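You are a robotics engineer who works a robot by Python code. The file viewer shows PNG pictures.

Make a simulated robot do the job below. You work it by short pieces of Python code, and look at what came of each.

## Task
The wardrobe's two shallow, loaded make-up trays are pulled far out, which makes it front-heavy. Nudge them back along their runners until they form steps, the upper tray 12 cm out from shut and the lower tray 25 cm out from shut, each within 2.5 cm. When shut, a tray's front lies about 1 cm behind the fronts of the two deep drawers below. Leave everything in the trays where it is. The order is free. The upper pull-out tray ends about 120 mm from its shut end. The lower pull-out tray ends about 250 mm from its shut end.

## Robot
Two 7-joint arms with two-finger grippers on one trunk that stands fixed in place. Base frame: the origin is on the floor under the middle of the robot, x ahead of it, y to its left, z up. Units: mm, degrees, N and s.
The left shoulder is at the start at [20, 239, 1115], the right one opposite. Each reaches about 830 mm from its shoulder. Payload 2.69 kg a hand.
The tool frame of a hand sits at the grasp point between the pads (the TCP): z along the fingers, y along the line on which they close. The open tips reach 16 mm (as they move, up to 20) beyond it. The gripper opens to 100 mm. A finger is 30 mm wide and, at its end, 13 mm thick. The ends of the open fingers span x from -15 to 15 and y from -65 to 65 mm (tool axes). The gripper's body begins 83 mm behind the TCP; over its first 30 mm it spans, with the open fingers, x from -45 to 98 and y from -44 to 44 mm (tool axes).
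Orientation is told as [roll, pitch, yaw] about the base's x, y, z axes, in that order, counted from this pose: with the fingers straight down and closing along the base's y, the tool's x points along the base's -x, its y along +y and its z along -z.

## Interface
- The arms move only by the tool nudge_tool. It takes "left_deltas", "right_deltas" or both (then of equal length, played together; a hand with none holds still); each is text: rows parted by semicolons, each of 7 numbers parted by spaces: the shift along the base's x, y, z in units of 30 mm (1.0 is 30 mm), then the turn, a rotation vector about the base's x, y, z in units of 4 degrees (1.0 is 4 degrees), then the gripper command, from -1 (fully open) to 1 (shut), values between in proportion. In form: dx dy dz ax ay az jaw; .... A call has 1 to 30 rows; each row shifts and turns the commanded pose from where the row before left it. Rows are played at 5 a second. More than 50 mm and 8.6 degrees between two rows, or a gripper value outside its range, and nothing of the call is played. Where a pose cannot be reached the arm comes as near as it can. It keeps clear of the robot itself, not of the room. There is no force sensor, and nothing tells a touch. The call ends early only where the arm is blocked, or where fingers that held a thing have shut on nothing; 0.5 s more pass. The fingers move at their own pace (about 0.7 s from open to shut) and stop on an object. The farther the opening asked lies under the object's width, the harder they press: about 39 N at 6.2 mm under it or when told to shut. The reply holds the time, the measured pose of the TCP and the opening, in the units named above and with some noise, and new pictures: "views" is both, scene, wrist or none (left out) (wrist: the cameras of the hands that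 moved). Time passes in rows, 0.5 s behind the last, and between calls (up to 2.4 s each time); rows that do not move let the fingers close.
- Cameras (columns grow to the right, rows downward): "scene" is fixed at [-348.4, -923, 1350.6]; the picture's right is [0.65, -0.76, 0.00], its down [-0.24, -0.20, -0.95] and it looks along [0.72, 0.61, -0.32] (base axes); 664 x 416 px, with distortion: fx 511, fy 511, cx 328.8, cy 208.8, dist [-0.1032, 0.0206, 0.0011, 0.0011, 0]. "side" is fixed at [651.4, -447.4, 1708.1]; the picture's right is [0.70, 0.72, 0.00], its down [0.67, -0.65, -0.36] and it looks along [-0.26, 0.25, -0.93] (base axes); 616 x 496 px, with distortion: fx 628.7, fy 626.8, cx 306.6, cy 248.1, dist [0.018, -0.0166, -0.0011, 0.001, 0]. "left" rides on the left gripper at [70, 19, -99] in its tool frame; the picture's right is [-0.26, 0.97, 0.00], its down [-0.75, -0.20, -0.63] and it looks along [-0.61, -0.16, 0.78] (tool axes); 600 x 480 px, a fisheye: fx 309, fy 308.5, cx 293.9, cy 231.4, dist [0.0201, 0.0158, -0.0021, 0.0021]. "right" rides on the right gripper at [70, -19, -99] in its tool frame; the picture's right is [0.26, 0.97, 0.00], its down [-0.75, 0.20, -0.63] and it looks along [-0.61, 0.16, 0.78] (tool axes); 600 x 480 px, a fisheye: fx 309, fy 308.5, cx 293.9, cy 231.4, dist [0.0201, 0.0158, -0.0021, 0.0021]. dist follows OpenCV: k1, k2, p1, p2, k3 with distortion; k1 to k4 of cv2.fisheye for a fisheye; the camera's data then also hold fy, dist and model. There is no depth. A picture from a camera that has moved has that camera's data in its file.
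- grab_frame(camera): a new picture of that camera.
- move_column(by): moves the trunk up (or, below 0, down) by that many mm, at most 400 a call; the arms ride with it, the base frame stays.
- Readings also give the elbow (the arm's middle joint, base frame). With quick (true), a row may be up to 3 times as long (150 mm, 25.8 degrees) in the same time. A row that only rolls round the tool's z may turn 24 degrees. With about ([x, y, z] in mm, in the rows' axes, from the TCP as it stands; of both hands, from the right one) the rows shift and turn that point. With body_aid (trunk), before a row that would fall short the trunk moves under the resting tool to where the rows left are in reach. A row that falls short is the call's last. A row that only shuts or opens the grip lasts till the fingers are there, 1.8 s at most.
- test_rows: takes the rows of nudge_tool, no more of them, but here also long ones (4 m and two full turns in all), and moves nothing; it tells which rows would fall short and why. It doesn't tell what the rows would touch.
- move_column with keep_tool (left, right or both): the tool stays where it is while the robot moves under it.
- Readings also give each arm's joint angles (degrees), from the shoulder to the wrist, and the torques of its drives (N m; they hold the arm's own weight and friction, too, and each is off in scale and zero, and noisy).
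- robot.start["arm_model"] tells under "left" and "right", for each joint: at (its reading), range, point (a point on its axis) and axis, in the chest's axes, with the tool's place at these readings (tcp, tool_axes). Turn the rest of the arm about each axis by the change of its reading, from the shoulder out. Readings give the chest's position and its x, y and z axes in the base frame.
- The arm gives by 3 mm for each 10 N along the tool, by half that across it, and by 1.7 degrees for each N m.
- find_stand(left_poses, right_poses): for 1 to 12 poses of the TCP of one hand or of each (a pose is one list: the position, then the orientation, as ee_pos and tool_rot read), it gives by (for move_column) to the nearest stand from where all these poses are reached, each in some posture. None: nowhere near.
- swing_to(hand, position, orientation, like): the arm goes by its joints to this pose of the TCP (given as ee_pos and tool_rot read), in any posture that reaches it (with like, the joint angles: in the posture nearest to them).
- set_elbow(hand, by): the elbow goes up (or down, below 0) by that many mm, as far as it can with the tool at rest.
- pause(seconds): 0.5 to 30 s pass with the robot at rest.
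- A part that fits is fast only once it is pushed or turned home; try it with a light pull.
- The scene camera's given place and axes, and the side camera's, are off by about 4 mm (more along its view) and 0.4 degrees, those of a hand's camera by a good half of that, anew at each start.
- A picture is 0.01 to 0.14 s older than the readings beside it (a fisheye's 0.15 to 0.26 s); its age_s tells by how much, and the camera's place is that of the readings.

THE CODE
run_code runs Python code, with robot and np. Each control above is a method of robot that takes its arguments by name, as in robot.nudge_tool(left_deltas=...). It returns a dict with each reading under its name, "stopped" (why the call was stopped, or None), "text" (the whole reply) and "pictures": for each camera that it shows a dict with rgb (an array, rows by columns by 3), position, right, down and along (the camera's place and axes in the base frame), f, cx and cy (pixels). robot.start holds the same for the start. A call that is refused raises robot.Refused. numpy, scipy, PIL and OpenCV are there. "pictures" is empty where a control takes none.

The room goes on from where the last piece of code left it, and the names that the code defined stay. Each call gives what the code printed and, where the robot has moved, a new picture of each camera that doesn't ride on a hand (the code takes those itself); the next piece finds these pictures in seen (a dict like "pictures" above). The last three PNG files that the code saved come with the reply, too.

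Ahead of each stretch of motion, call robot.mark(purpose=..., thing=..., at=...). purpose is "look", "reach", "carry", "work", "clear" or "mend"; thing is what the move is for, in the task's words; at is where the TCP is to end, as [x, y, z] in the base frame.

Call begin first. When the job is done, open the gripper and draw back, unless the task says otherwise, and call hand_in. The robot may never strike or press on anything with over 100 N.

Request:
begin()

```text
The code runs in /workdir/runs/start0.
t: 0.0
left_ee_pos: [430.8, -15.0, 1127.9]
left_tool_rot: [0.1, 0.1, -0.1]
left_grip_width: 99.9
left_joint angles: [155.9, -11.3, 34.0, 79.3, -5.5, -74.0, 36.8]
left_joint torques: [11.38, 8.5, 1.24, -4.66, 0.06, -0.11, -0.01]
left_elbow: [171.1, 157.5, 1389.6]
right_ee_pos: [285.6, -405.1, 1147.1]
right_tool_rot: [0.2, 0.6, -0.1]
right_grip_width: 99.8
right_joint angles: [171.9, -14.8, -48.0, 115.1, 17.3, -71.2, -53.4]
right_joint torques: [12.9, -1.58, -1.32, -7.28, -0.15, 0.07, 0.04]
right_elbow: [81.9, -176.8, 1426.5]
trunk travel left (down, up): [-341.0, 349.0]
chest position: [19.7, -1.0, 1114.5]
chest axes: [[0.9999, -0.0002, -0.0172], [0.0002, 1.0, 0.0], [0.0172, 0.0, 0.9999]]
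at 0 s; pictures: scene, side
```

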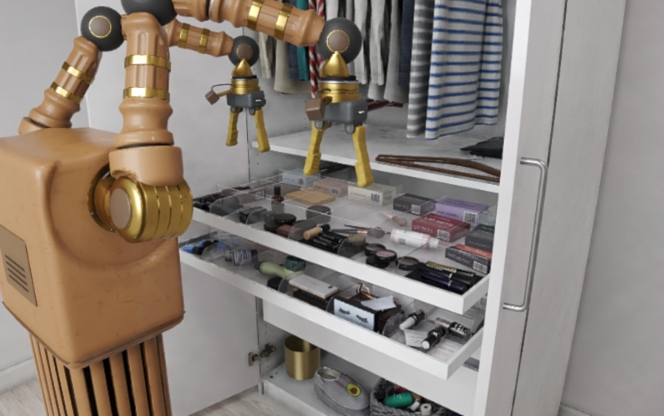

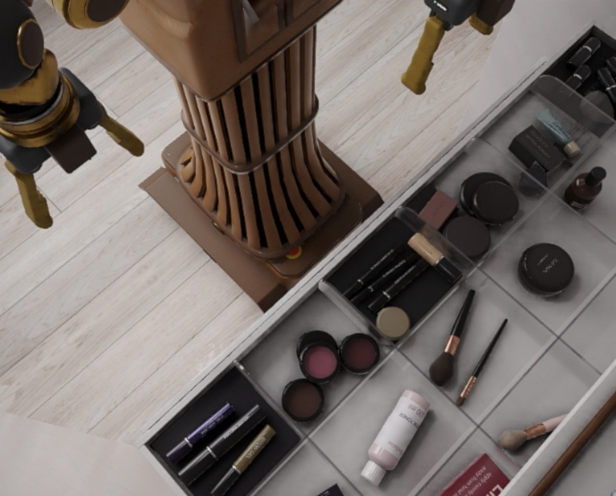

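```python
from PIL import Image
import cv2, os
print(robot.start.keys())
P={}
for c in ['scene','side','left','right']:
    r=robot.grab_frame(camera=c)
    p=r['pictures'][c]; P[c]=p
    print(c,{k:v for k,v in p.items() if k!='rgb'})
    im=Image.fromarray(p['rgb']); im.resize((im.width*2,im.height*2),Image.LANCZOS).save(f's0_{c}.png')
print(robot.start['arm_model'])
print(os.getcwd())
```

```text
dict_keys(['stopped', 'text', 't', 'left_ee_pos', 'left_tool_rot', 'left_grip_width', 'left_joint angles', 'left_joint torques', 'left_elbow', 'right_ee_pos', 'right_tool_rot', 'right_grip_width', 'right_joint angles', 'right_joint torques', 'right_elbow', 'trunk travel left (down, up)', 'chest position', 'chest axes', 'pictures', 'arm_model'])
scene {'position': array([-348.4, -923. , 1350.6]), 'right': array([ 0.6461, -0.7633,  0.    ]), 'down': array([-0.2406, -0.2036, -0.949 ]), 'along': array([ 0.7244,  0.6131, -0.3152]), 'f': 511.0, 'cx': 328.8, 'cy': 208.8, 'fy': 511.0, 'dist': array([-0.1032,  0.0206,  0.0011,  0.0011,  0.    ]), 'model': 'radial', 'age_s': 0.087}
side {'position': array([ 651.4, -447.4, 1708.1]), 'right': array([0.6966, 0.7175, 0.    ]), 'down': array([ 0.6681, -0.6486, -0.3647]), 'along': array([-0.2616,  0.254 , -0.9311]), 'f': 628.7, 'cx': 306.6, 'cy': 248.1, 'fy': 626.8, 'dist': array([ 0.018 , -0.0166, -0.0011,  0.001 ,  0.    ]), 'model': 'radial', 'age_s': 0.088}
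left {'position': array([ 360.6,    3.9, 1227.6]), 'right': array([0.2588, 0.966 , 0.0036]), 'down': array([ 0.7502, -0.2034,  0.6292]), 'along': array([ 0.6084, -0.1601, -0.7773]), 'f': 309.0, 'cx': 293.9, 'cy': 231.4, 'fy': 308.5, 'dist': array([ 0.0201,  0.0158, -0.0021,  0.0021]), 'model': 'fisheye', 'age_s': 0.229}
right {'position': array([ 217.9, -424.1, 1246.4]), 'right': array([-0.2574,  0.9663,  0.0062]), 'down': array([0.7574, 0.1979, 0.6222]), 'along': array([ 0.6   ,  0.1649, -0.7828]), 'f': 309.0, 'cx': 293.9, 'cy': 231.4, 'fy': 308.5, 'dist': array([ 0.0201,  0.0158, -0.0021,  0.0021]), 'model': 'fisheye', 'age_s': 0.18}
{'left': {'at': [155.9, -11.34, 34.04, 79.28, -5.46, -73.96, 36.84], 'range': [[-66.0, 170.0], [-23.0, 147.0], [-147.0, 147.0], [2.0, 144.0], [-164.0, 164.0], [-115.0, 115.0], [-172.0, 172.0]], 'point': [[0.8, 169.8, 0.4], [0.8, 238.9, 0.4], [38.1, 219.9, 87.7], [146.2, 159.3, 278.5], [227.5, 101.7, 283.2], [385.0, -14.8, 232.3], [386.8, -14.7, 177.3]], 'axis': [[0.0, -1.0, 0.0], [-0.9197, 0.0, 0.3926], [-0.385, 0.1965, -0.9018], [0.5787, 0.8125, -0.07], [-0.778, 0.5758, 0.2513], [-0.5994, -0.8002, -0.0221], [-0.0339, -0.0023, 0.9994]], 'slides': [False, False, False, False, False, False, False], 'tcp': [391.9, -14.3, 27.4], 'tool_axes': [[-0.9994, 0.0003, -0.0339], [0.0002, 1.0, 0.0023], [0.0339, 0.0023, -0.9994]]}, 'right': {'at': [171.91, -14.84, -48.03, 115.14, 17.28, -71.18, -53.41], 'range': [[-66.0, 170.0], [-23.0, 147.0], [-147.0, 147.0], [2.0, 144.0], [-164.0, 164.0], [-115.0, 115.0], [-172.0, 172.0]], 'point': [[0.8, -169.7, 0.5], [0.8, -238.8, 0.5], [12.4, -214.0, 93.2], [59.7, -177.4, 312.9], [125.9, -251.9, 310.2], [241.6, -405.6, 247.3], [242.9, -405.4, 192.3]], 'axis': [[0.0, -1.0, 0.0], [0.9923, 0.0, -0.1236], [0.1195, 0.2561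, 0.9592], [0.7166, 0.6464, -0.2619], [0.5713, -0.7594, -0.3112], [-0.8031, -0.5955, -0.0214], [0.0242, 0.0032, -0.9997]], 'slides': [False, False, False, False, False, False, False], 'tcp': [246.5, -405.0, 42.3], 'tool_axes': [[-0.9997, 0.0008, -0.0242], [0.0007, 1.0, 0.0032], [0.0242, 0.0032, -0.9997]]}}
/workdir/runs/start0
at 0 s; pictures: s0_side.png, s0_left.png, s0_right.png
```

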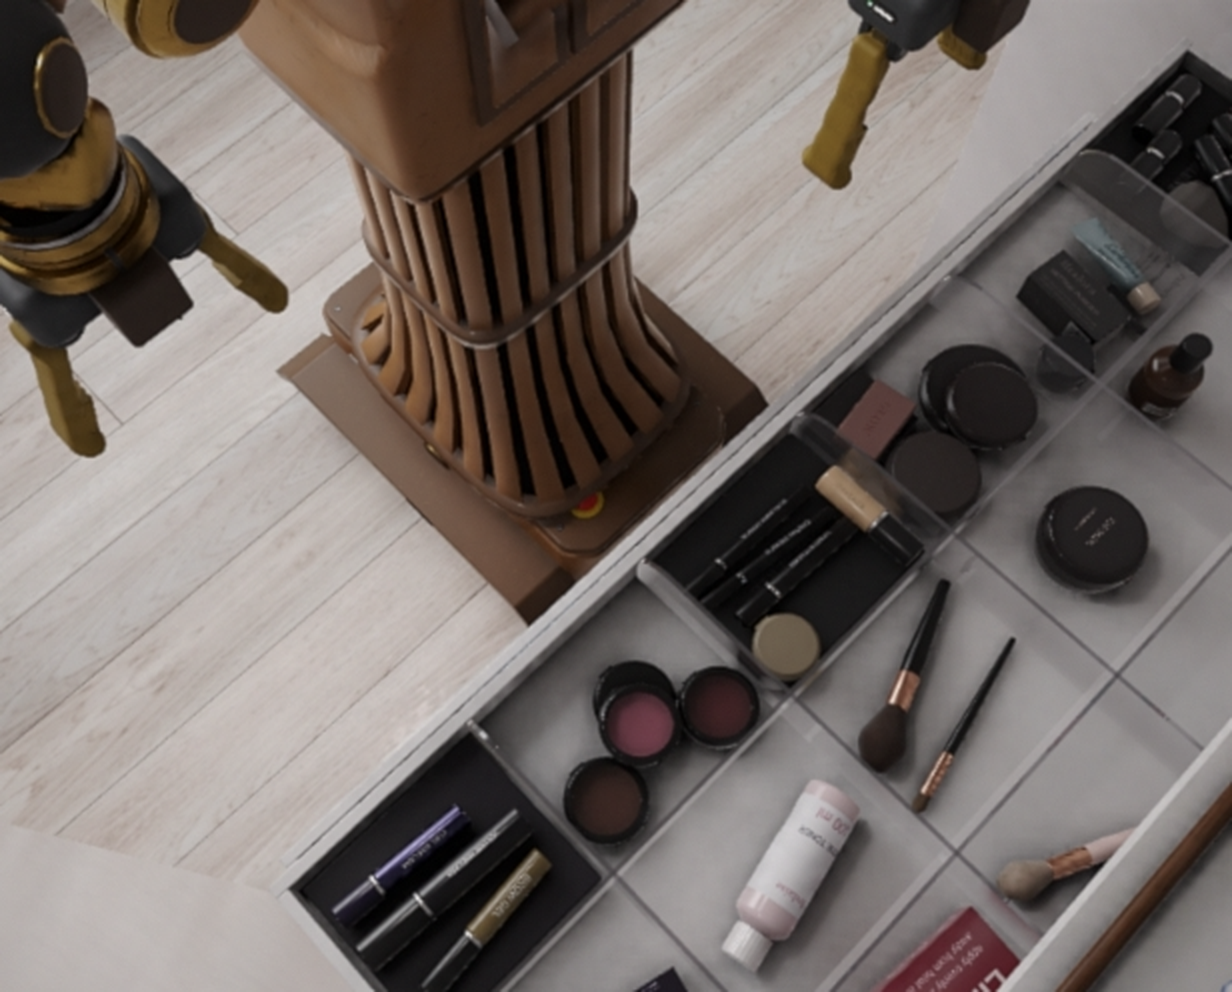

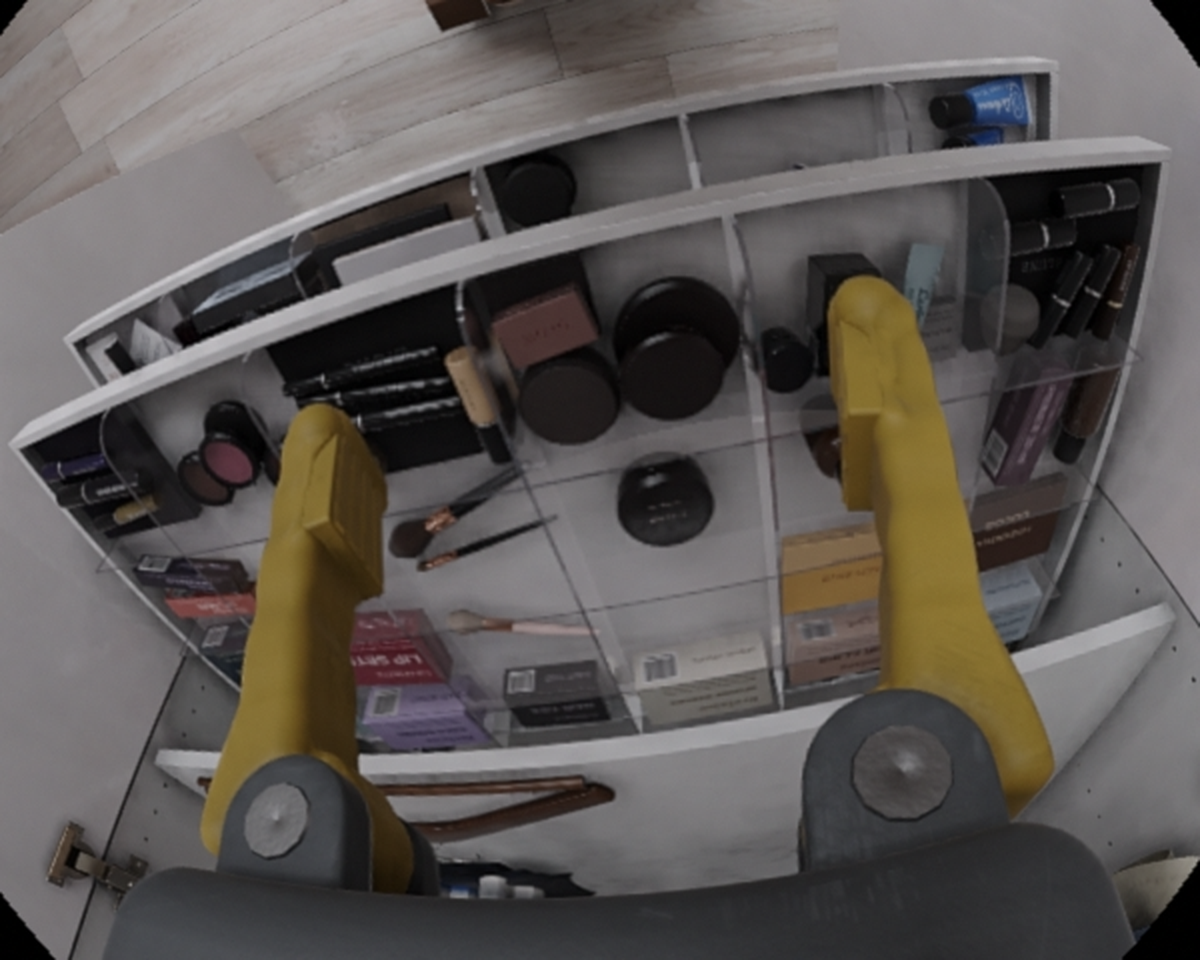

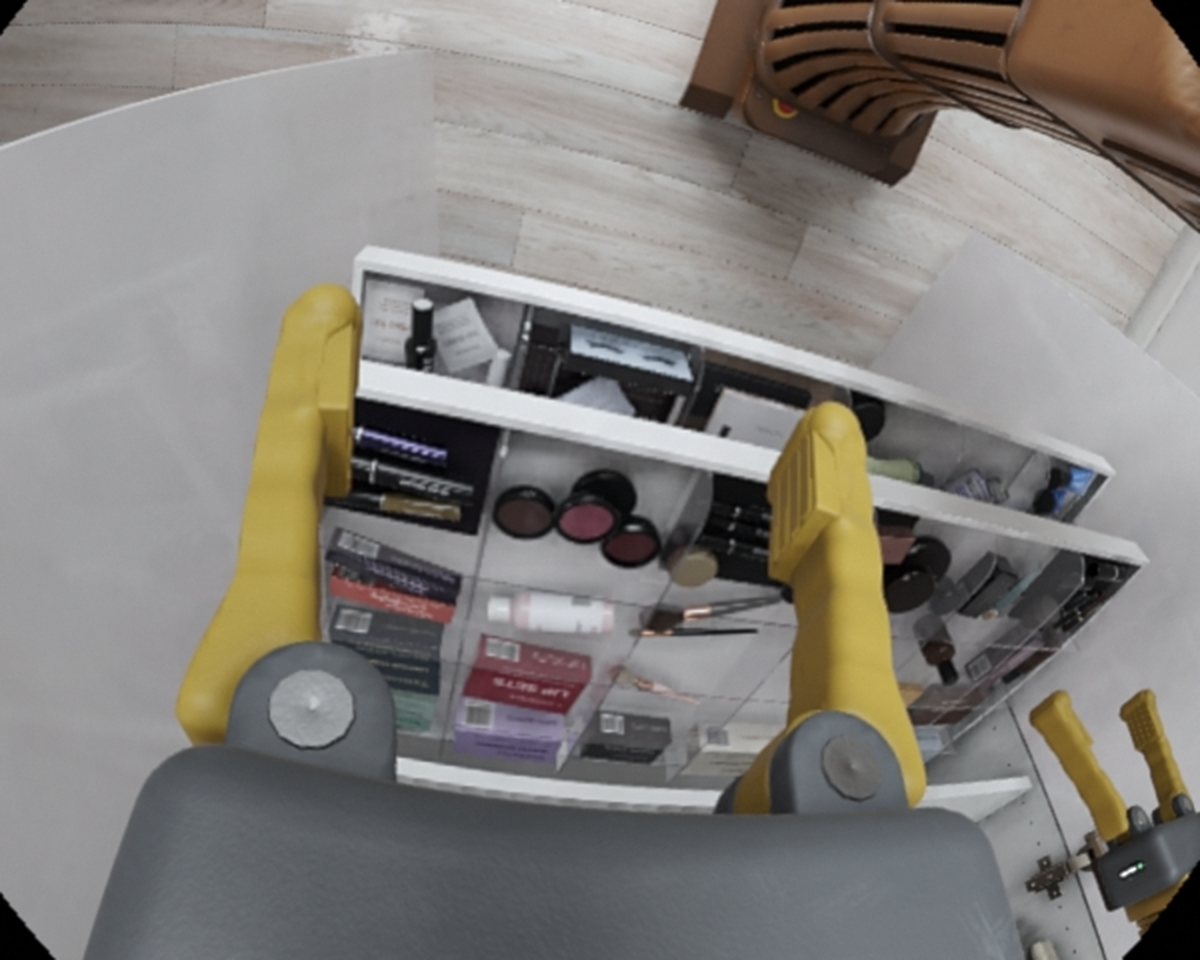

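```python
def crop(p,box,s,name,grid=20):
    im=Image.fromarray(p['rgb']).crop(box)
    im=im.resize((im.width*s,im.height*s),Image.BICUBIC)
    a=np.array(im).copy()
    x0,y0,x1,y1=box
    for x in range((x0//grid+1)*grid,x1,grid):
        X=int((x-x0+0.5)*s); cv2.line(a,(X,0),(X,8),(255,0,0),1); cv2.putText(a,str(x),(X-12,20),0,0.4,(255,0,0),1)
    for y in range((y0//grid+1)*grid,y1,grid):
        Y=int((y-y0+0.5)*s); cv2.line(a,(0,Y),(8,Y),(255,0,0),1); cv2.putText(a,str(y),(10,Y+4),0,0.4,(255,0,0),1)
    Image.fromarray(a).save(name)
crop(P['scene'],(160,100,560,416),3,'a.png')
crop(P['scene'],(380,240,540,416),7,'b.png',10)
crop(P['scene'],(165,170,345,416),5,'c.png',10)
```

```text
at 0 s; pictures: a.png, b.png, c.png
```

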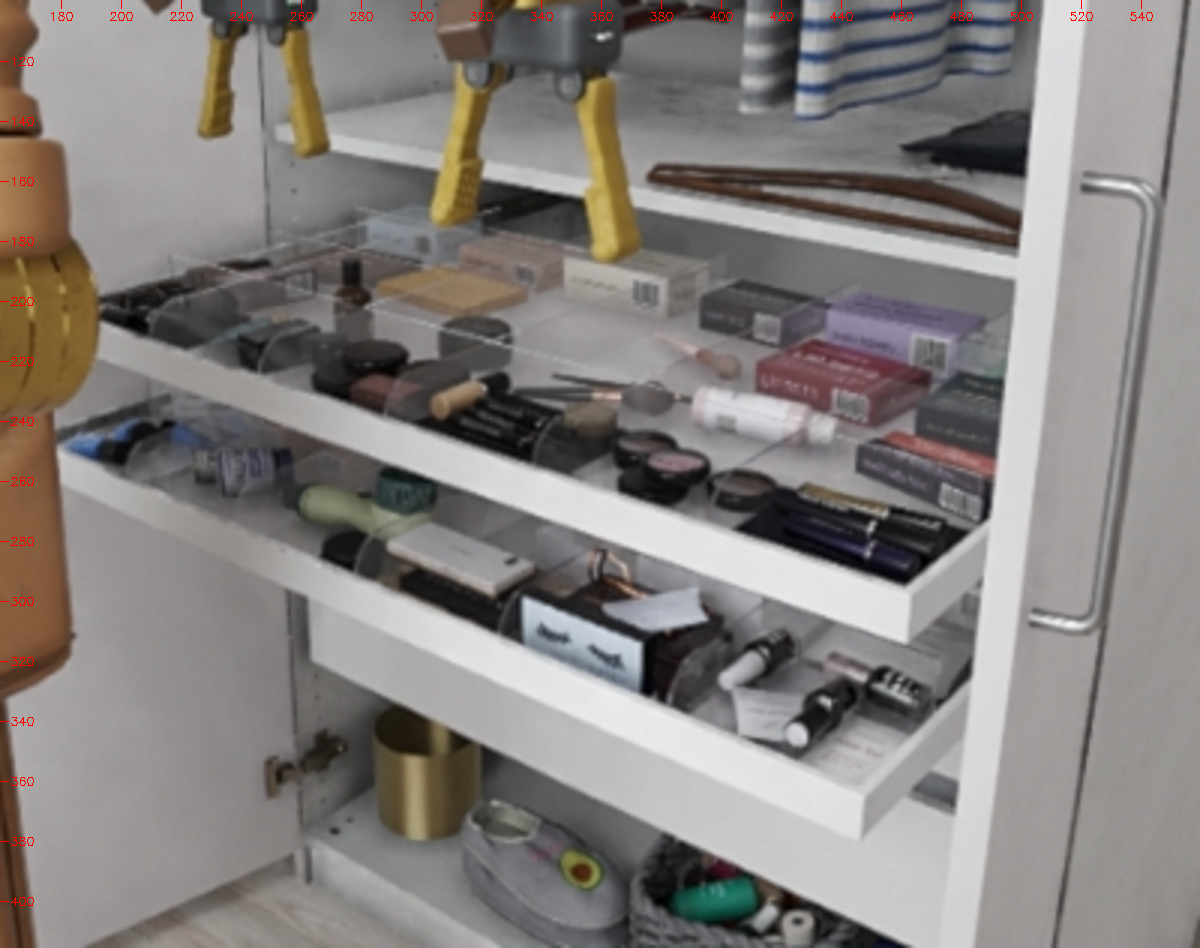

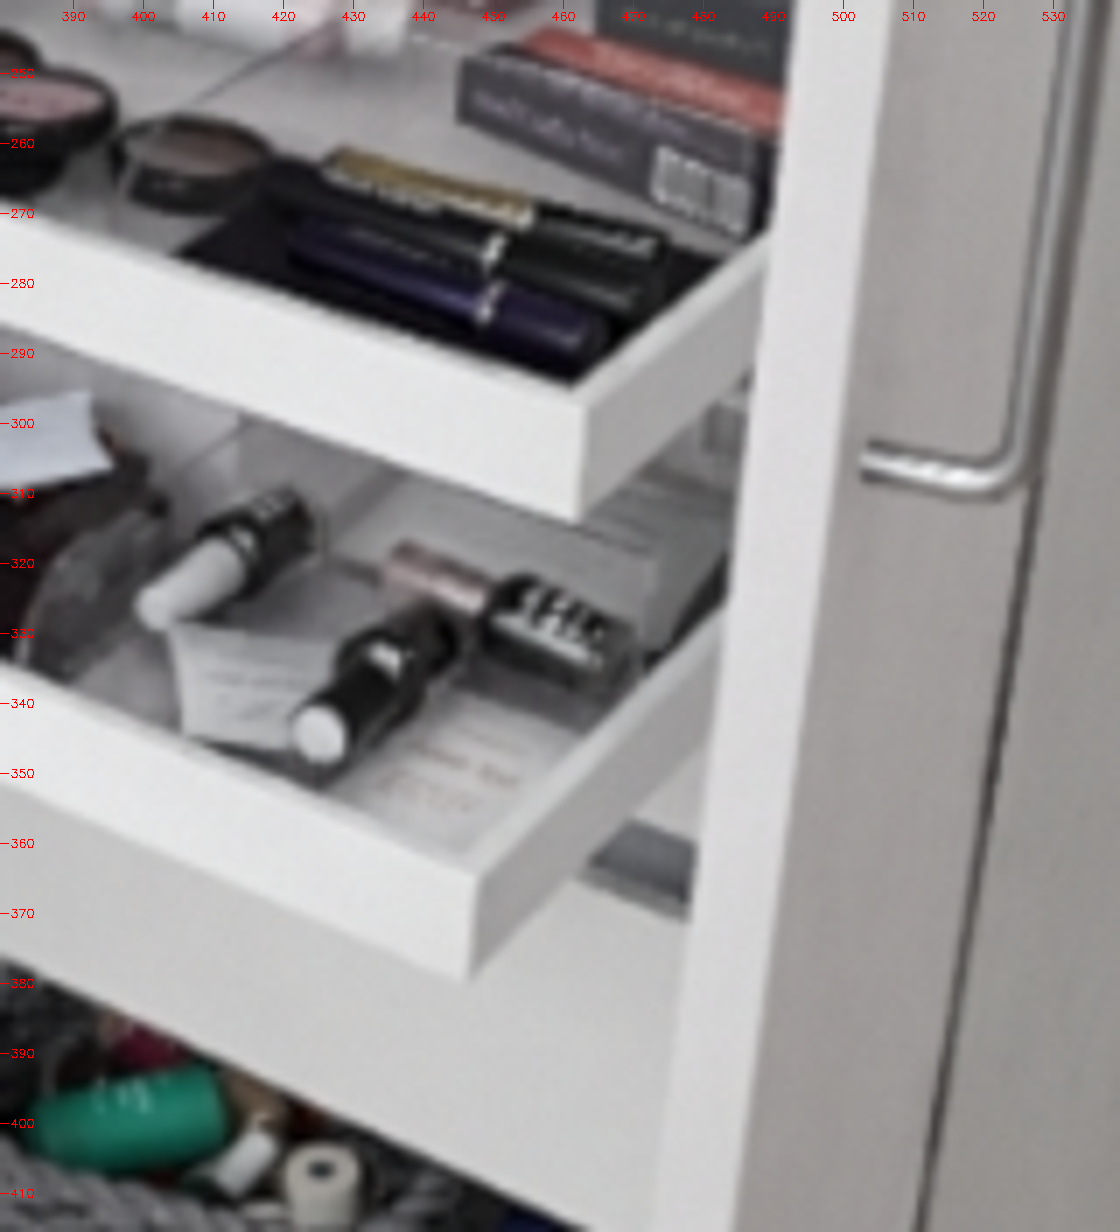

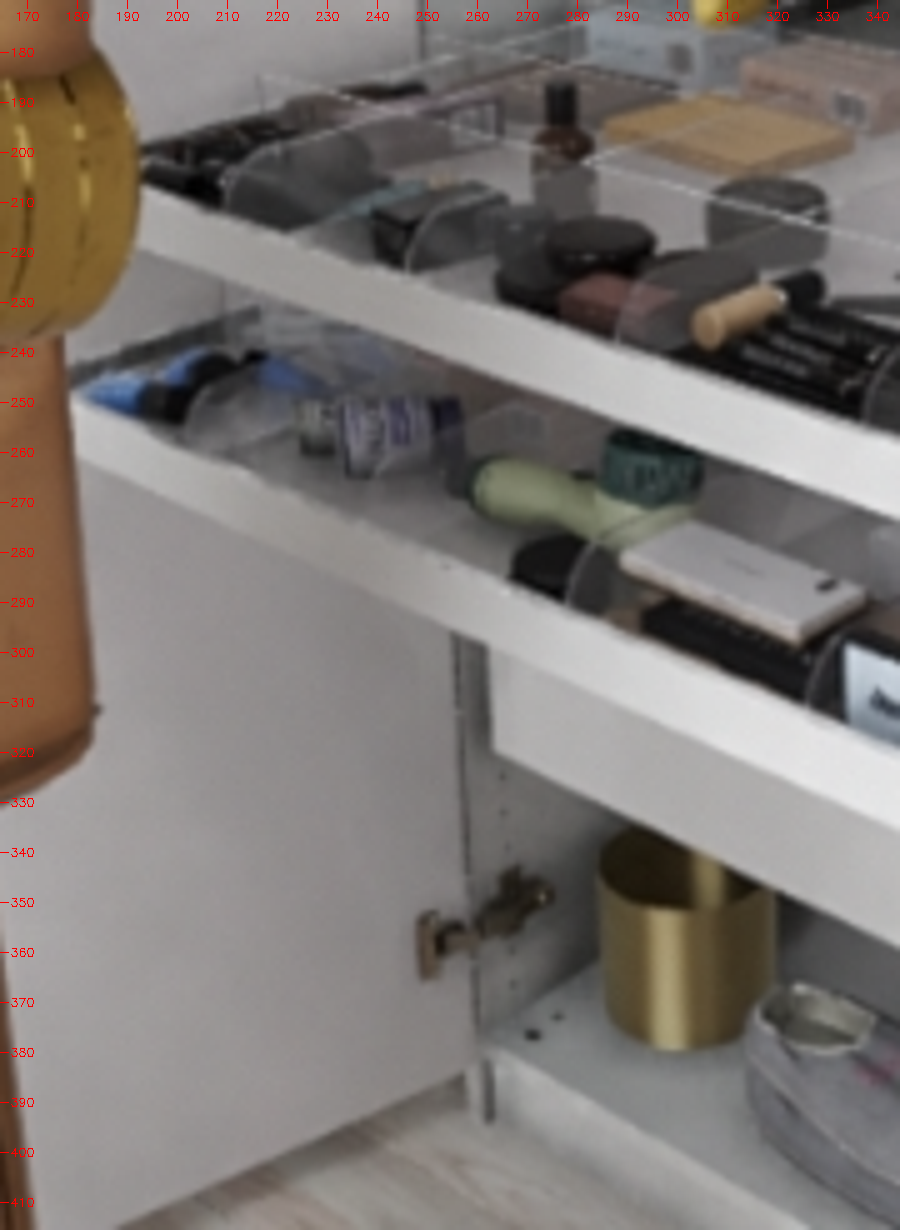

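```python
def K(p): return np.array([[p['f'],0,p['cx']],[0,p['fy'],p['cy']],[0,0,1.]])
def Rm(p): return np.array([p['right'],p['down'],p['along']])
def ray(p,u,v):
    pt=np.array([[[u,v]]],float)
    if p['model']=='fisheye': n=cv2.fisheye.undistortPoints(pt,K(p),np.array(p['dist'],float))[0,0]
    else: n=cv2.undistortPoints(pt,K(p),np.array(p['dist'],float))[0,0]
    d=Rm(p).T@np.array([n[0],n[1],1]); return np.array(p['position'],float),d/np.linalg.norm(d)
def proj(p,X):
    X=np.atleast_2d(np.array(X,float)); c=(X-p['position'])@Rm(p).T
    if p['model']=='fisheye':
        r=np.hypot(c[:,0],c[:,1]); th=np.arctan2(r,c[:,2]); k=p['dist']
        td=th*(1+k[0]*th**2+k[1]*th**4+k[2]*th**6+k[3]*th**8)
        return np.c_[p['cx']+p['f']*td*c[:,0]/r,p['cy']+p['fy']*td*c[:,1]/r]
    return cv2.projectPoints(c,np.zeros(3),np.zeros(3),K(p),np.array(p['dist'],float))[0][:,0]
def tri(obs):
    A=np.zeros((3,3));b=np.zeros(3)
    for p,u,v in obs:
        o,d=ray(p,u,v);M=np.eye(3)-np.outer(d,d);A+=M;b+=M@o
    X=np.linalg.solve(A,b)
    return X.round(1),[ (proj(p,X)[0]-[u,v]).round(1) for p,u,v in obs]
def hit(p,u,v,ax,val):
    o,d=ray(p,u,v);return (o+d*(val-o[ax])/d[ax]).round(1)
def mosaic(items,name,h=24,s=8,cols=3):
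    tiles=[]
    for p,u,v in items:
        u=int(u);v=int(v)
        crop(p,(u-h,v-h,u+h,v+h),s,'/tmp/t.bmp',10)
        tiles.append(np.array(Image.open('/tmp/t.bmp')))
    while len(tiles)%cols: tiles.append(tiles[0]*0)
    Image.fromarray(np.vstack([np.hstack(tiles[i:i+cols]) for i in range(0,len(tiles),cols)])).save(name)
L,R,S,D=P['left'],P['right'],P['scene'],P['side']
mosaic([(L,580,76),(L,525,33),(L,24,220),(L,35,170),(R,570,278),(R,552,233),(R,182,128),(D,145,442),(D,592,26)],'a.png')
mosaic([(L,575,310),(L,80,380),(R,510,392),(S,255,144),(L,552,245),(L,92,325),(R,505,352),(S,260,385),(S,262,318)],'b.png')
```

```text
at 0 s; pictures: a.png, b.png
```

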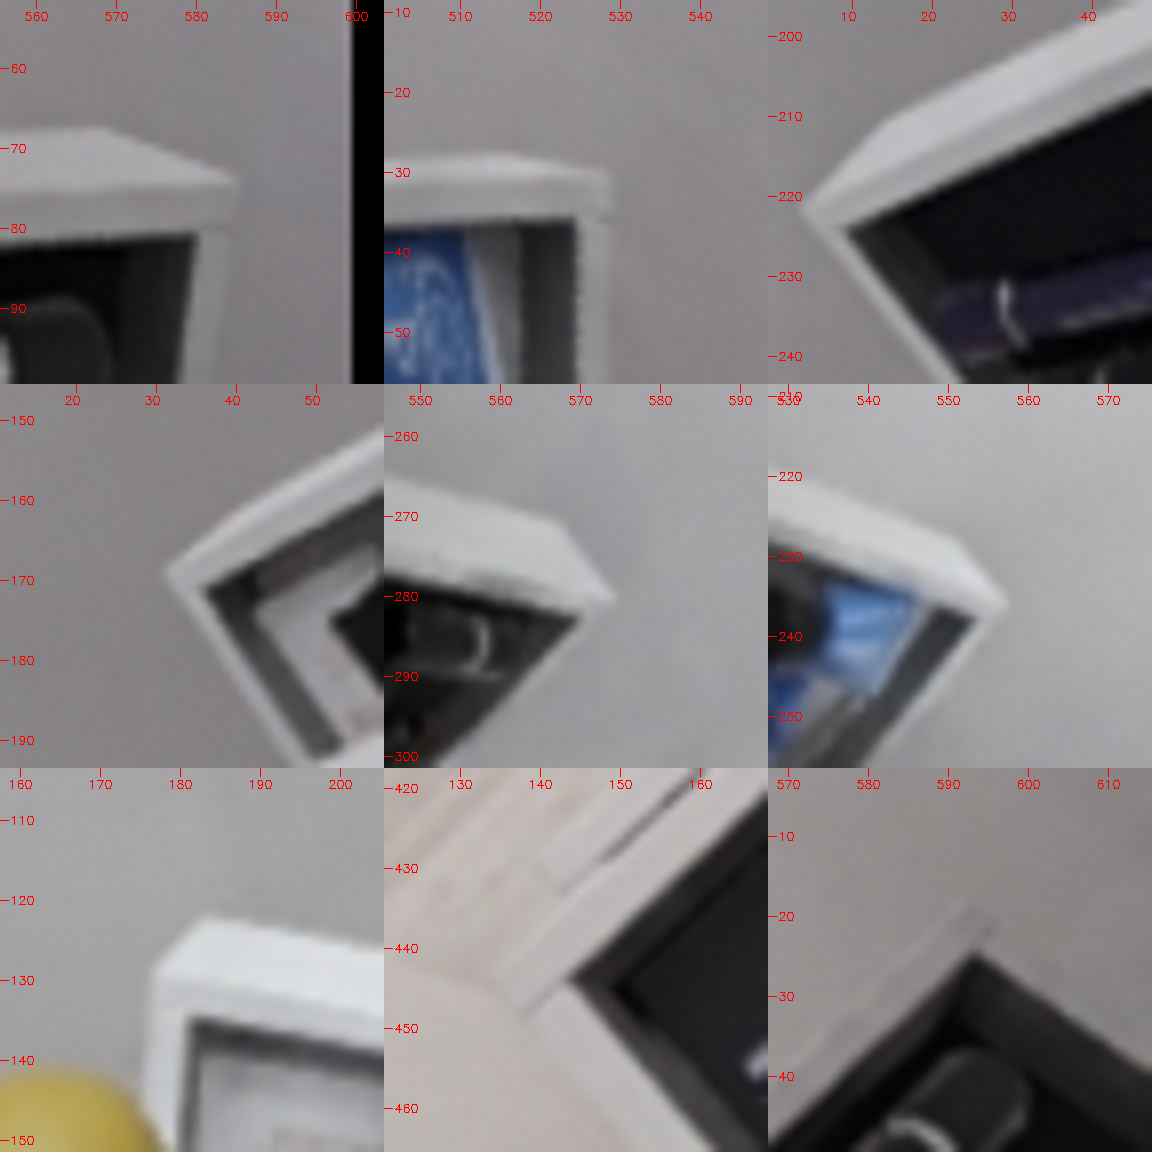

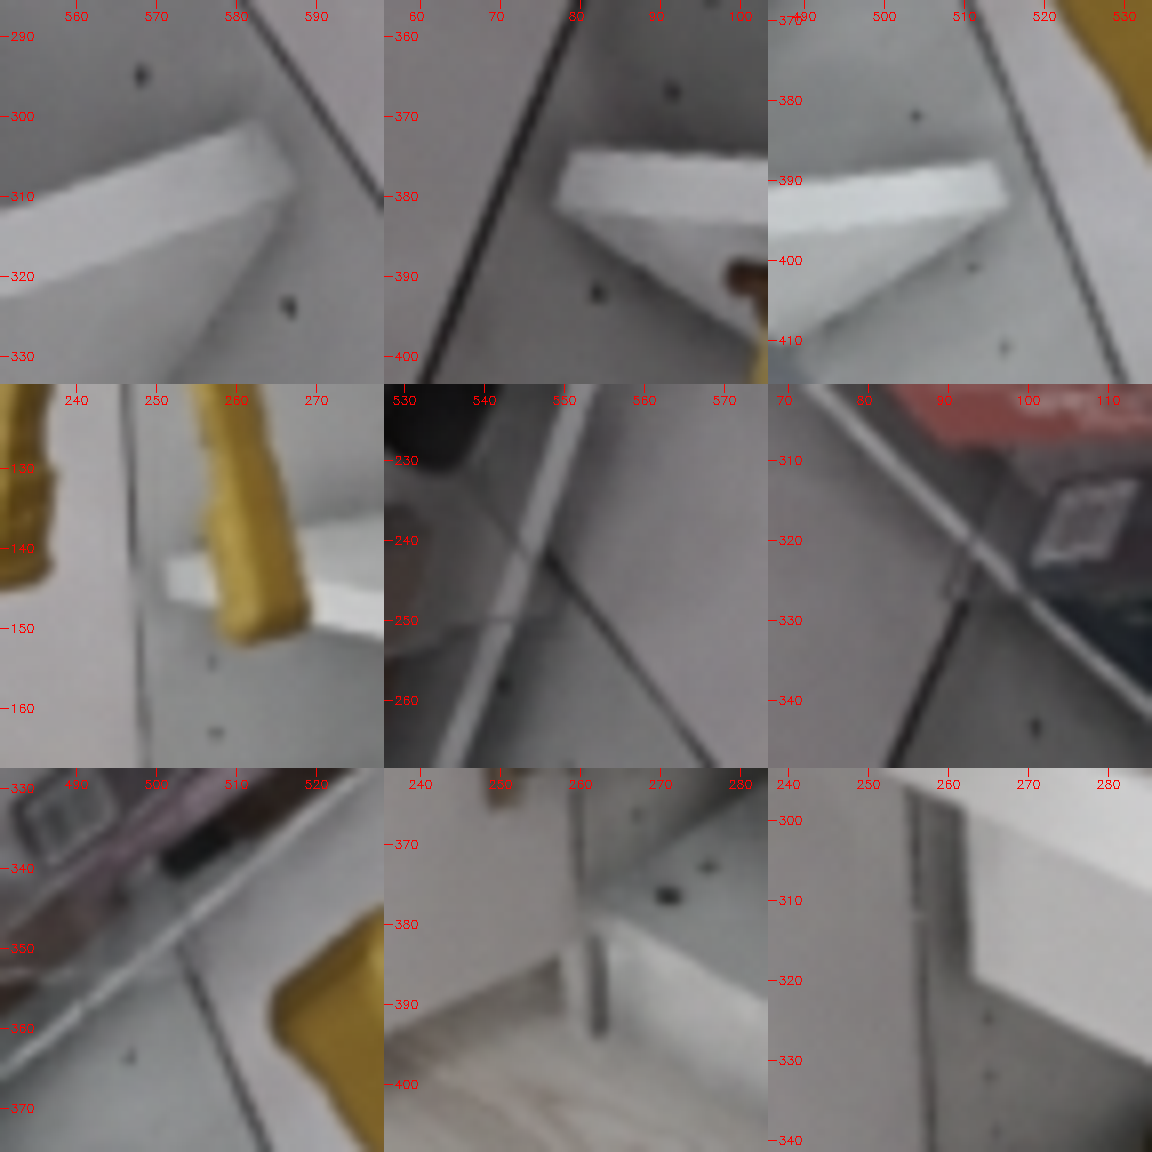

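```python
print('up left inner',tri([(L,580.3,80.6),(R,570.3,282.5),(D,593.3,24.4)]))
print('up left outer top',tri([(L,585.3,74),(R,574.3,280.3),(D,592.5,18)]))
print('up left outer bot',tri([(L,568.5,67.5),(R,567,270.8)]))
print('up right inner',tri([(L,9,224.2),(D,143.3,443.7),(S,461,294.8)]))
print('up right outer top',tri([(L,3.6,221.5),(D,134,443.5),(S,463,297.3)]))
print('up right outer bot',tri([(L,14.5,210.3),(S,462,314.3)]))
print('low left inner',tri([(L,524.5,35.5),(R,553.6,237.6)]))
print('low left outer top',tri([(L,528.8,30.3),(R,557.6,236)]))
print('low right inner',tri([(L,36,171.4),(R,181,134.6)]))
print('low right outer top',tri([(L,31,169),(R,176.8,128.7),(S,447.5,364.7),(D,138.5,429.5)]))
print('low right outer bot',tri([(L,40,161),(R,183,122.2),(S,446.5,379.5)]))
print('shelf left top',tri([(L,587.5,308.6),(R,515.7,393),(S,251.3,141.7)]))
print('shelf left bot',tri([(L,582.3,300.4),(R,513.5,387.4),(S,251.5,146.3)]))
print('carcass foot',hit(S,261.5,394.5,2,0))
```

```text
up left inner (array([473.1, 368.1, 890.2]), [array([-1.9, -0.3]), array([4.4, 0.5]), array([0.5, 6.3])])
up left outer top (array([464.3, 378. , 889.6]), [array([-1.6, -0.3]), array([4.3, 0.5]), array([0.5, 6.3])])
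up left outer bot (array([474.7, 399.5, 835.1]), [array([-1.3,  3.1]), array([ 1.6, -1.1])])
up right inner (array([ 468.4, -556.5,  895.6]), [array([ 1.5, -0.5]), array([-3.4,  2.1]), array([-1.3, -1.2])])
up right outer top (array([ 459.6, -564.7,  896.5]), [array([ 1.8, -0.2]), array([-3.9,  1.8]), array([-1.4, -1.1])])
up right outer bot (array([ 458. , -570.2,  861.2]), [array([ 0. , -0.3]), array([ 0.2, -0.2])])
low left inner (array([439. , 380.8, 743.9]), [array([-1.1,  2.9]), array([ 1.6, -1.1])])
low left outer top (array([429.5, 388.5, 746.4]), [array([-1. ,  2.7]), array([ 1.5, -1. ])])
low right inner (array([ 429.1, -558.6,  770.9]), [array([0. , 0.6]), array([ 0.4, -0.7])])
low right outer top (array([ 420. , -566. ,  769.4]), [array([1.2, 0.2]), array([ 1.1, -0.8]), array([-0.9, -1.3]), array([-3.3,  2.2])])
low right outer bot (array([ 419.2, -568.8,  735.7]), [array([0.7, 0.6]), array([-0.5, -1.5]), array([-0.2, -0.7])])
shelf left top (array([ 823.9,  417.5, 1014.3]), [array([ 0.4, -4.1]), array([0.6, 1.3]), array([ 1.5, -0.4])])
shelf left bot (array([822.8, 416.5, 996.5]), [array([ 0.3, -3.6]), array([0.8, 1.5]), array([1.4, 0.1])])
carcass foot [766.8 377.    0. ]
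at 0 s; pictures: none, as the robot has not moved
```

```python
def avg(c,n=8):
    ps=[robot.grab_frame(camera=c)['pictures'][c] for i in range(n)]
    p=dict(ps[0])
    p['f32']=np.mean([q['rgb'].astype(float) for q in ps],0)
    p['rgb']=p['f32'].round().astype(np.uint8)
    for k in ['position','right','down','along']: p[k]=np.mean([q[k] for q in ps],0)
    print(c,np.std([q['position'] for q in ps],0).round(2),np.std([q['along'] for q in ps],0).round(4),p['position'],p['along'])
    return p
L,R,S,D=[avg(c) for c in ['left','right','scene','side']]
A0=dict(L=L,R=R,S=S,D=D)
def enh(p,lo,hi):
    q=dict(p); q['rgb']=np.clip((p['f32']-lo)/(hi-lo)*255,0,255).astype(np.uint8); return q
crop(enh(S,60,220),(230,280,330,416),8,'a.png',10)
crop(enh(S,60,220),(225,90,325,220),8,'b.png',10)
crop(enh(S,100,250),(340,310,500,416),7,'c.png',10)
```

```text
left [0. 0. 0.] [0. 0. 0.] [ 360.6    3.9 1227.6] [ 0.6084 -0.1601 -0.7773]
right [0. 0. 0.] [0. 0. 0.] [ 217.9 -424.1 1246.4] [ 0.6     0.1649 -0.7828]
scene [0. 0. 0.] [0. 0. 0.] [-348.4 -923.  1350.6] [ 0.7244  0.6131 -0.3152]
side [0. 0. 0.] [0. 0. 0.] [ 651.4 -447.4 1708.1] [-0.2616  0.254  -0.9311]
at 0 s; pictures: a.png, b.png, c.png
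```

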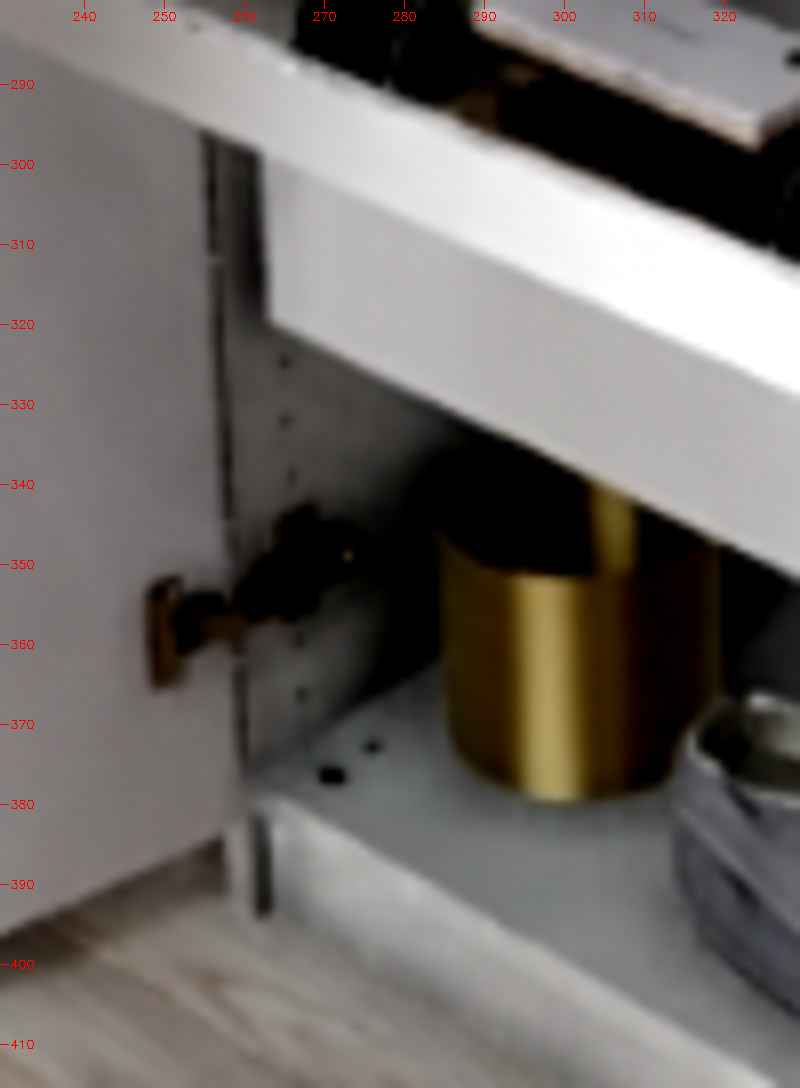

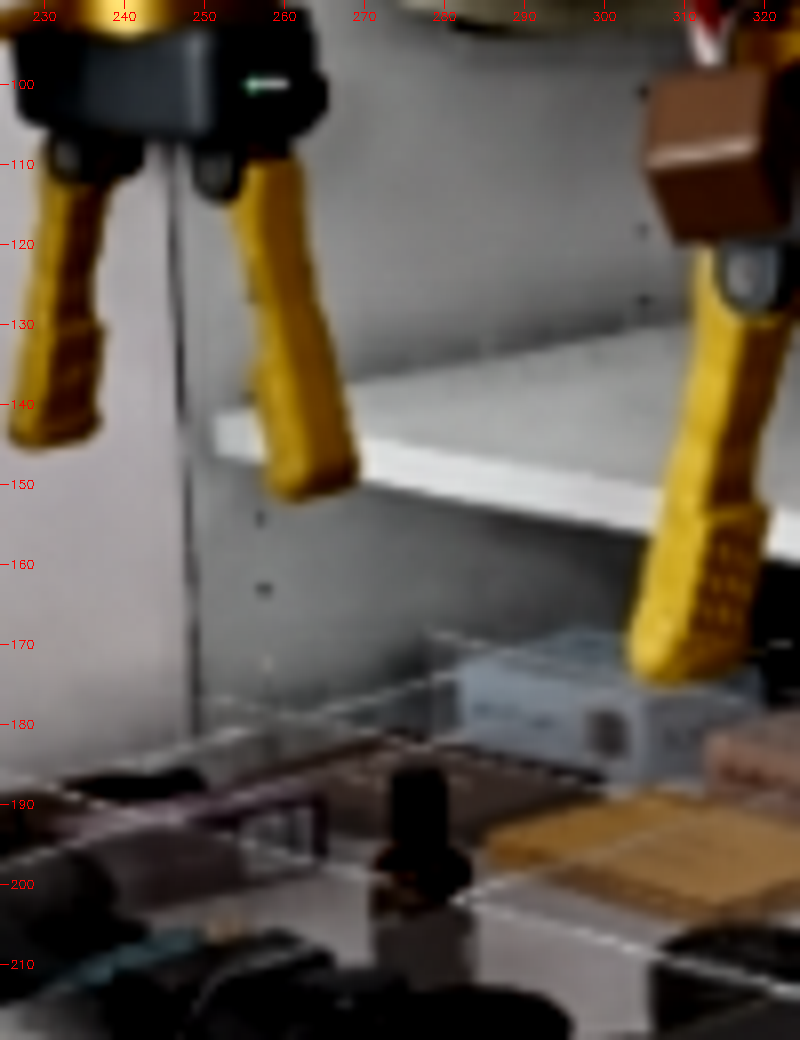

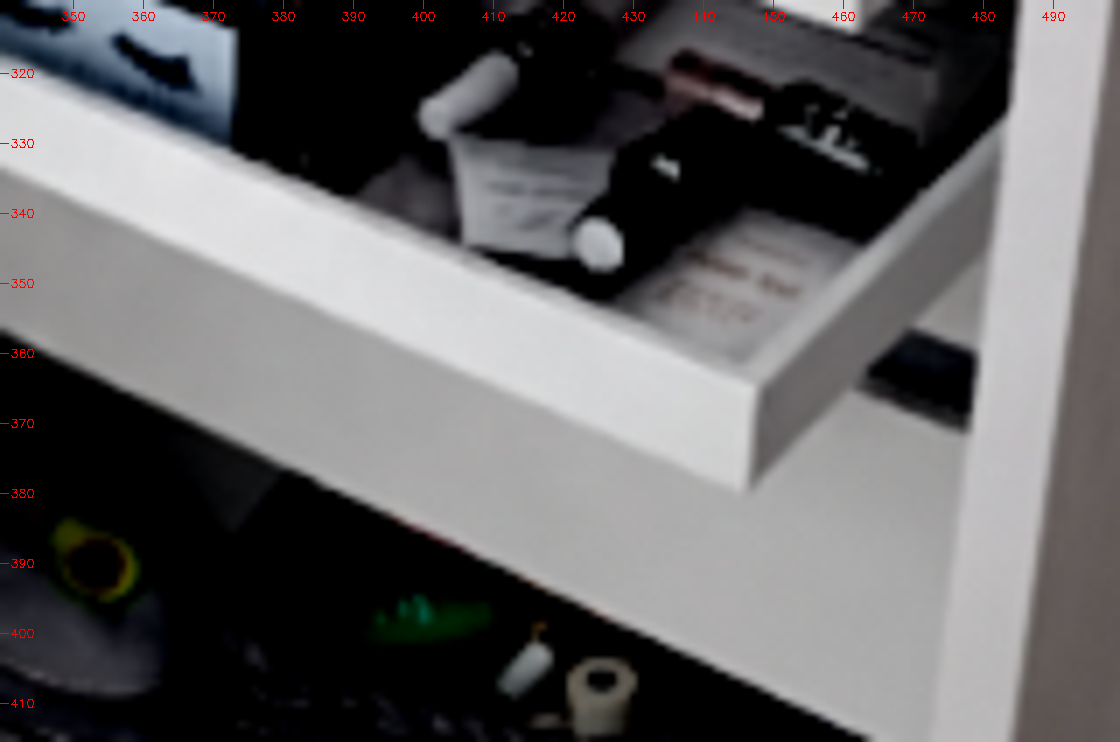

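```python
mosaic([(S,258,100),(R,568,434),(D,440,24),(S,360,112),(R,392,52),(D,293,252),(R,528,440),(L,45,430),(L,575,390)],'a.png')
crop(D,(270,270,530,496),4,'b.png')
crop(R,(160,200,400,390),5,'c.png',10)
```

```text
at 0 s; pictures: a.png, b.png, c.png
```

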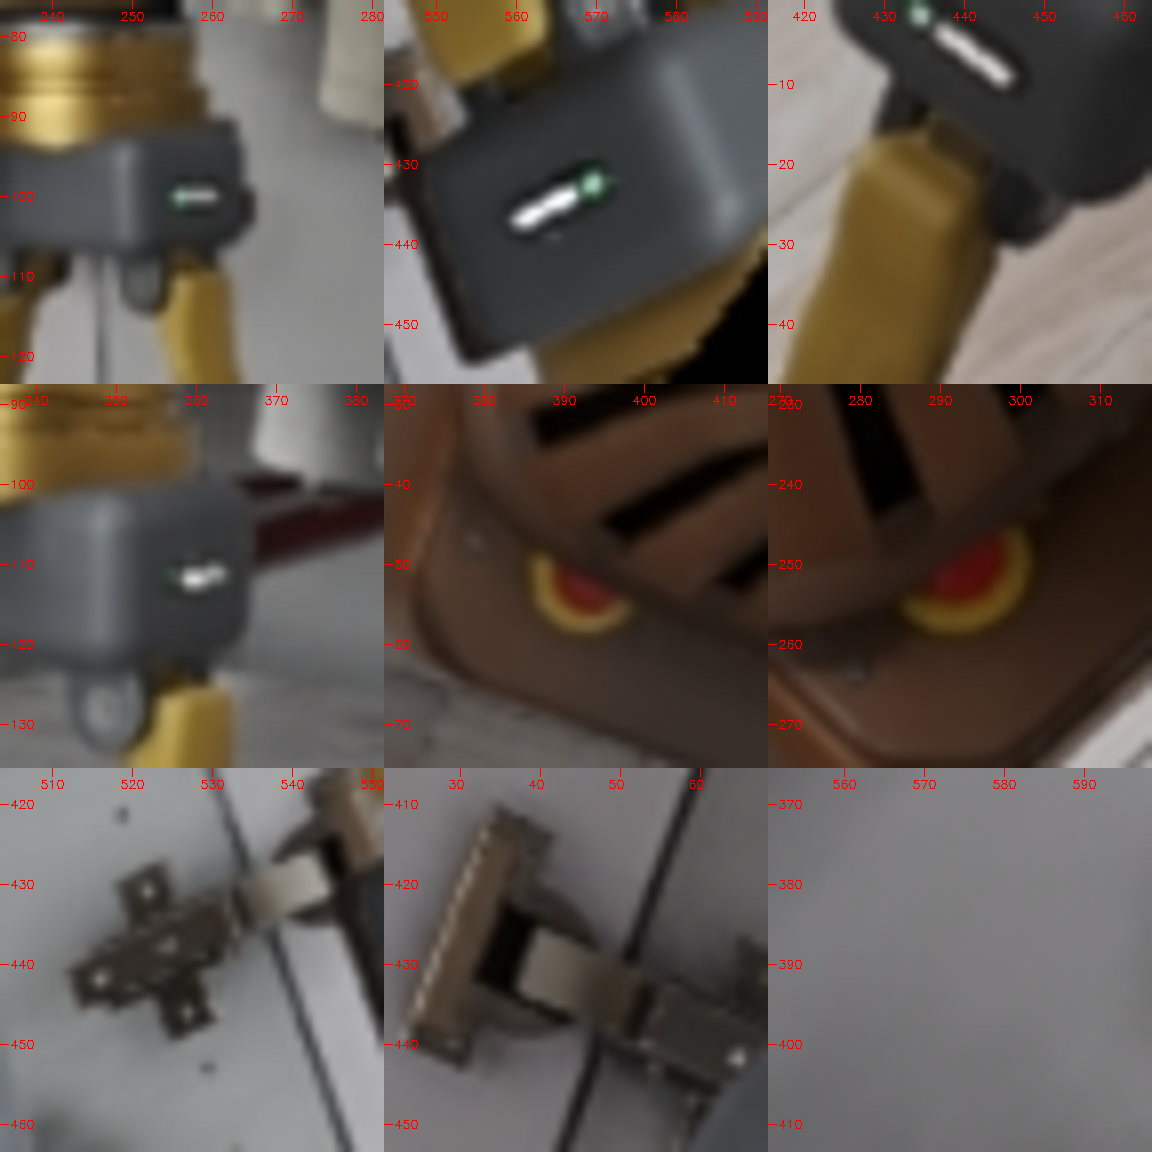

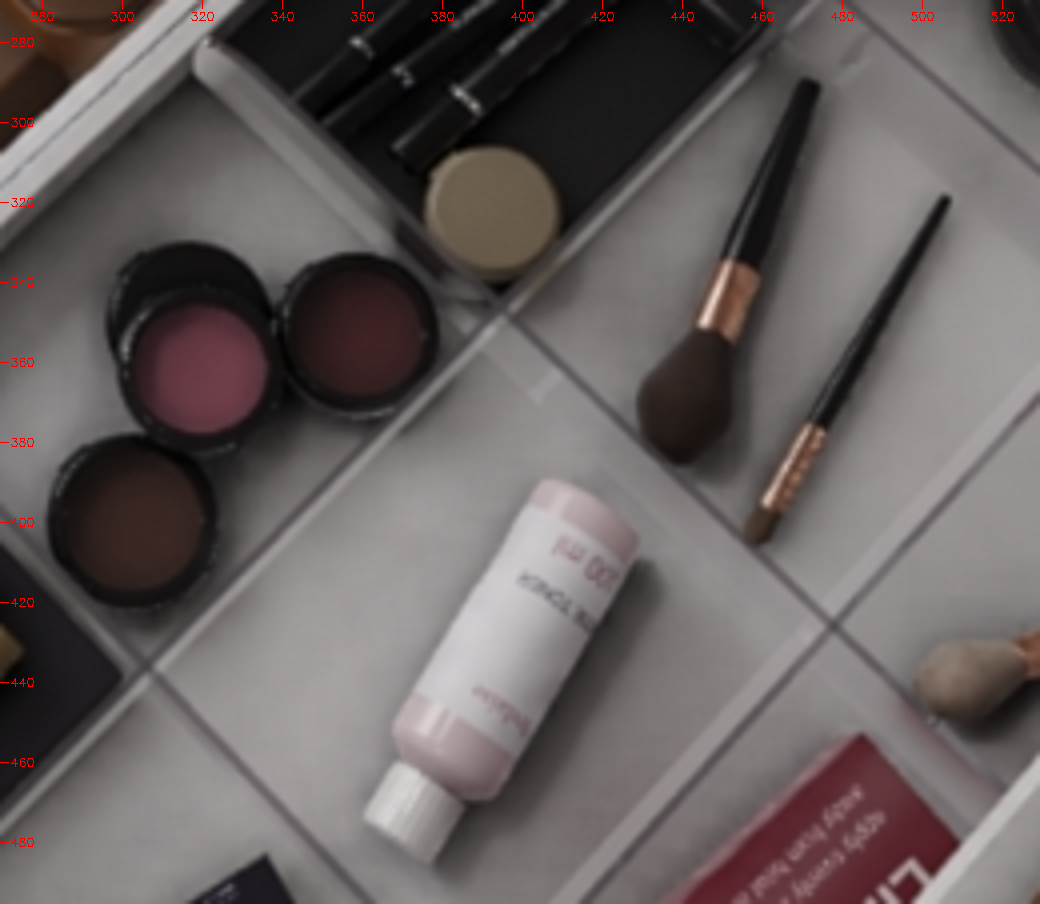

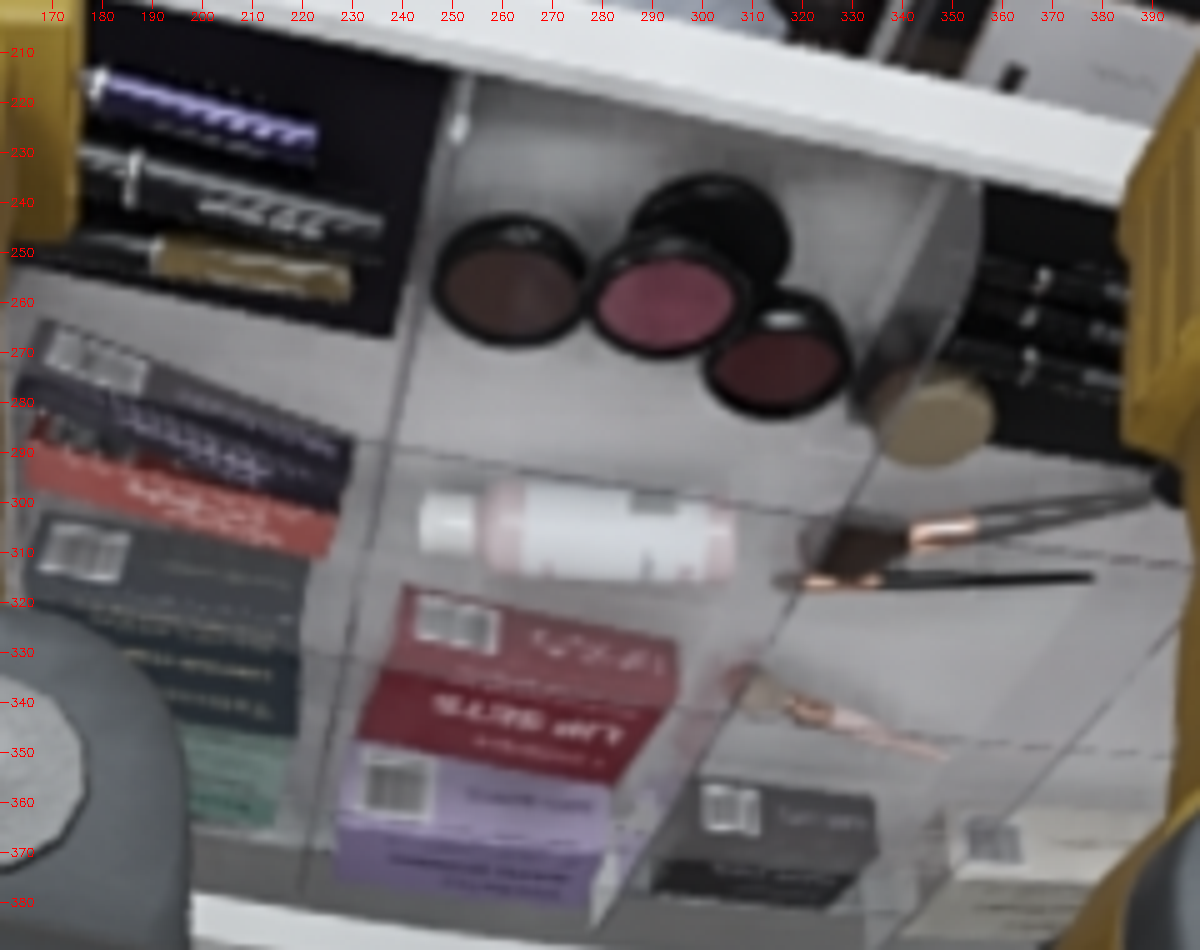

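```python
crop(L,(60,160,400,390),4,'a.png',10)
crop(S,(300,170,500,300),6,'b.png',10)
```

```text
at 0 s; pictures: a.png, b.png
```

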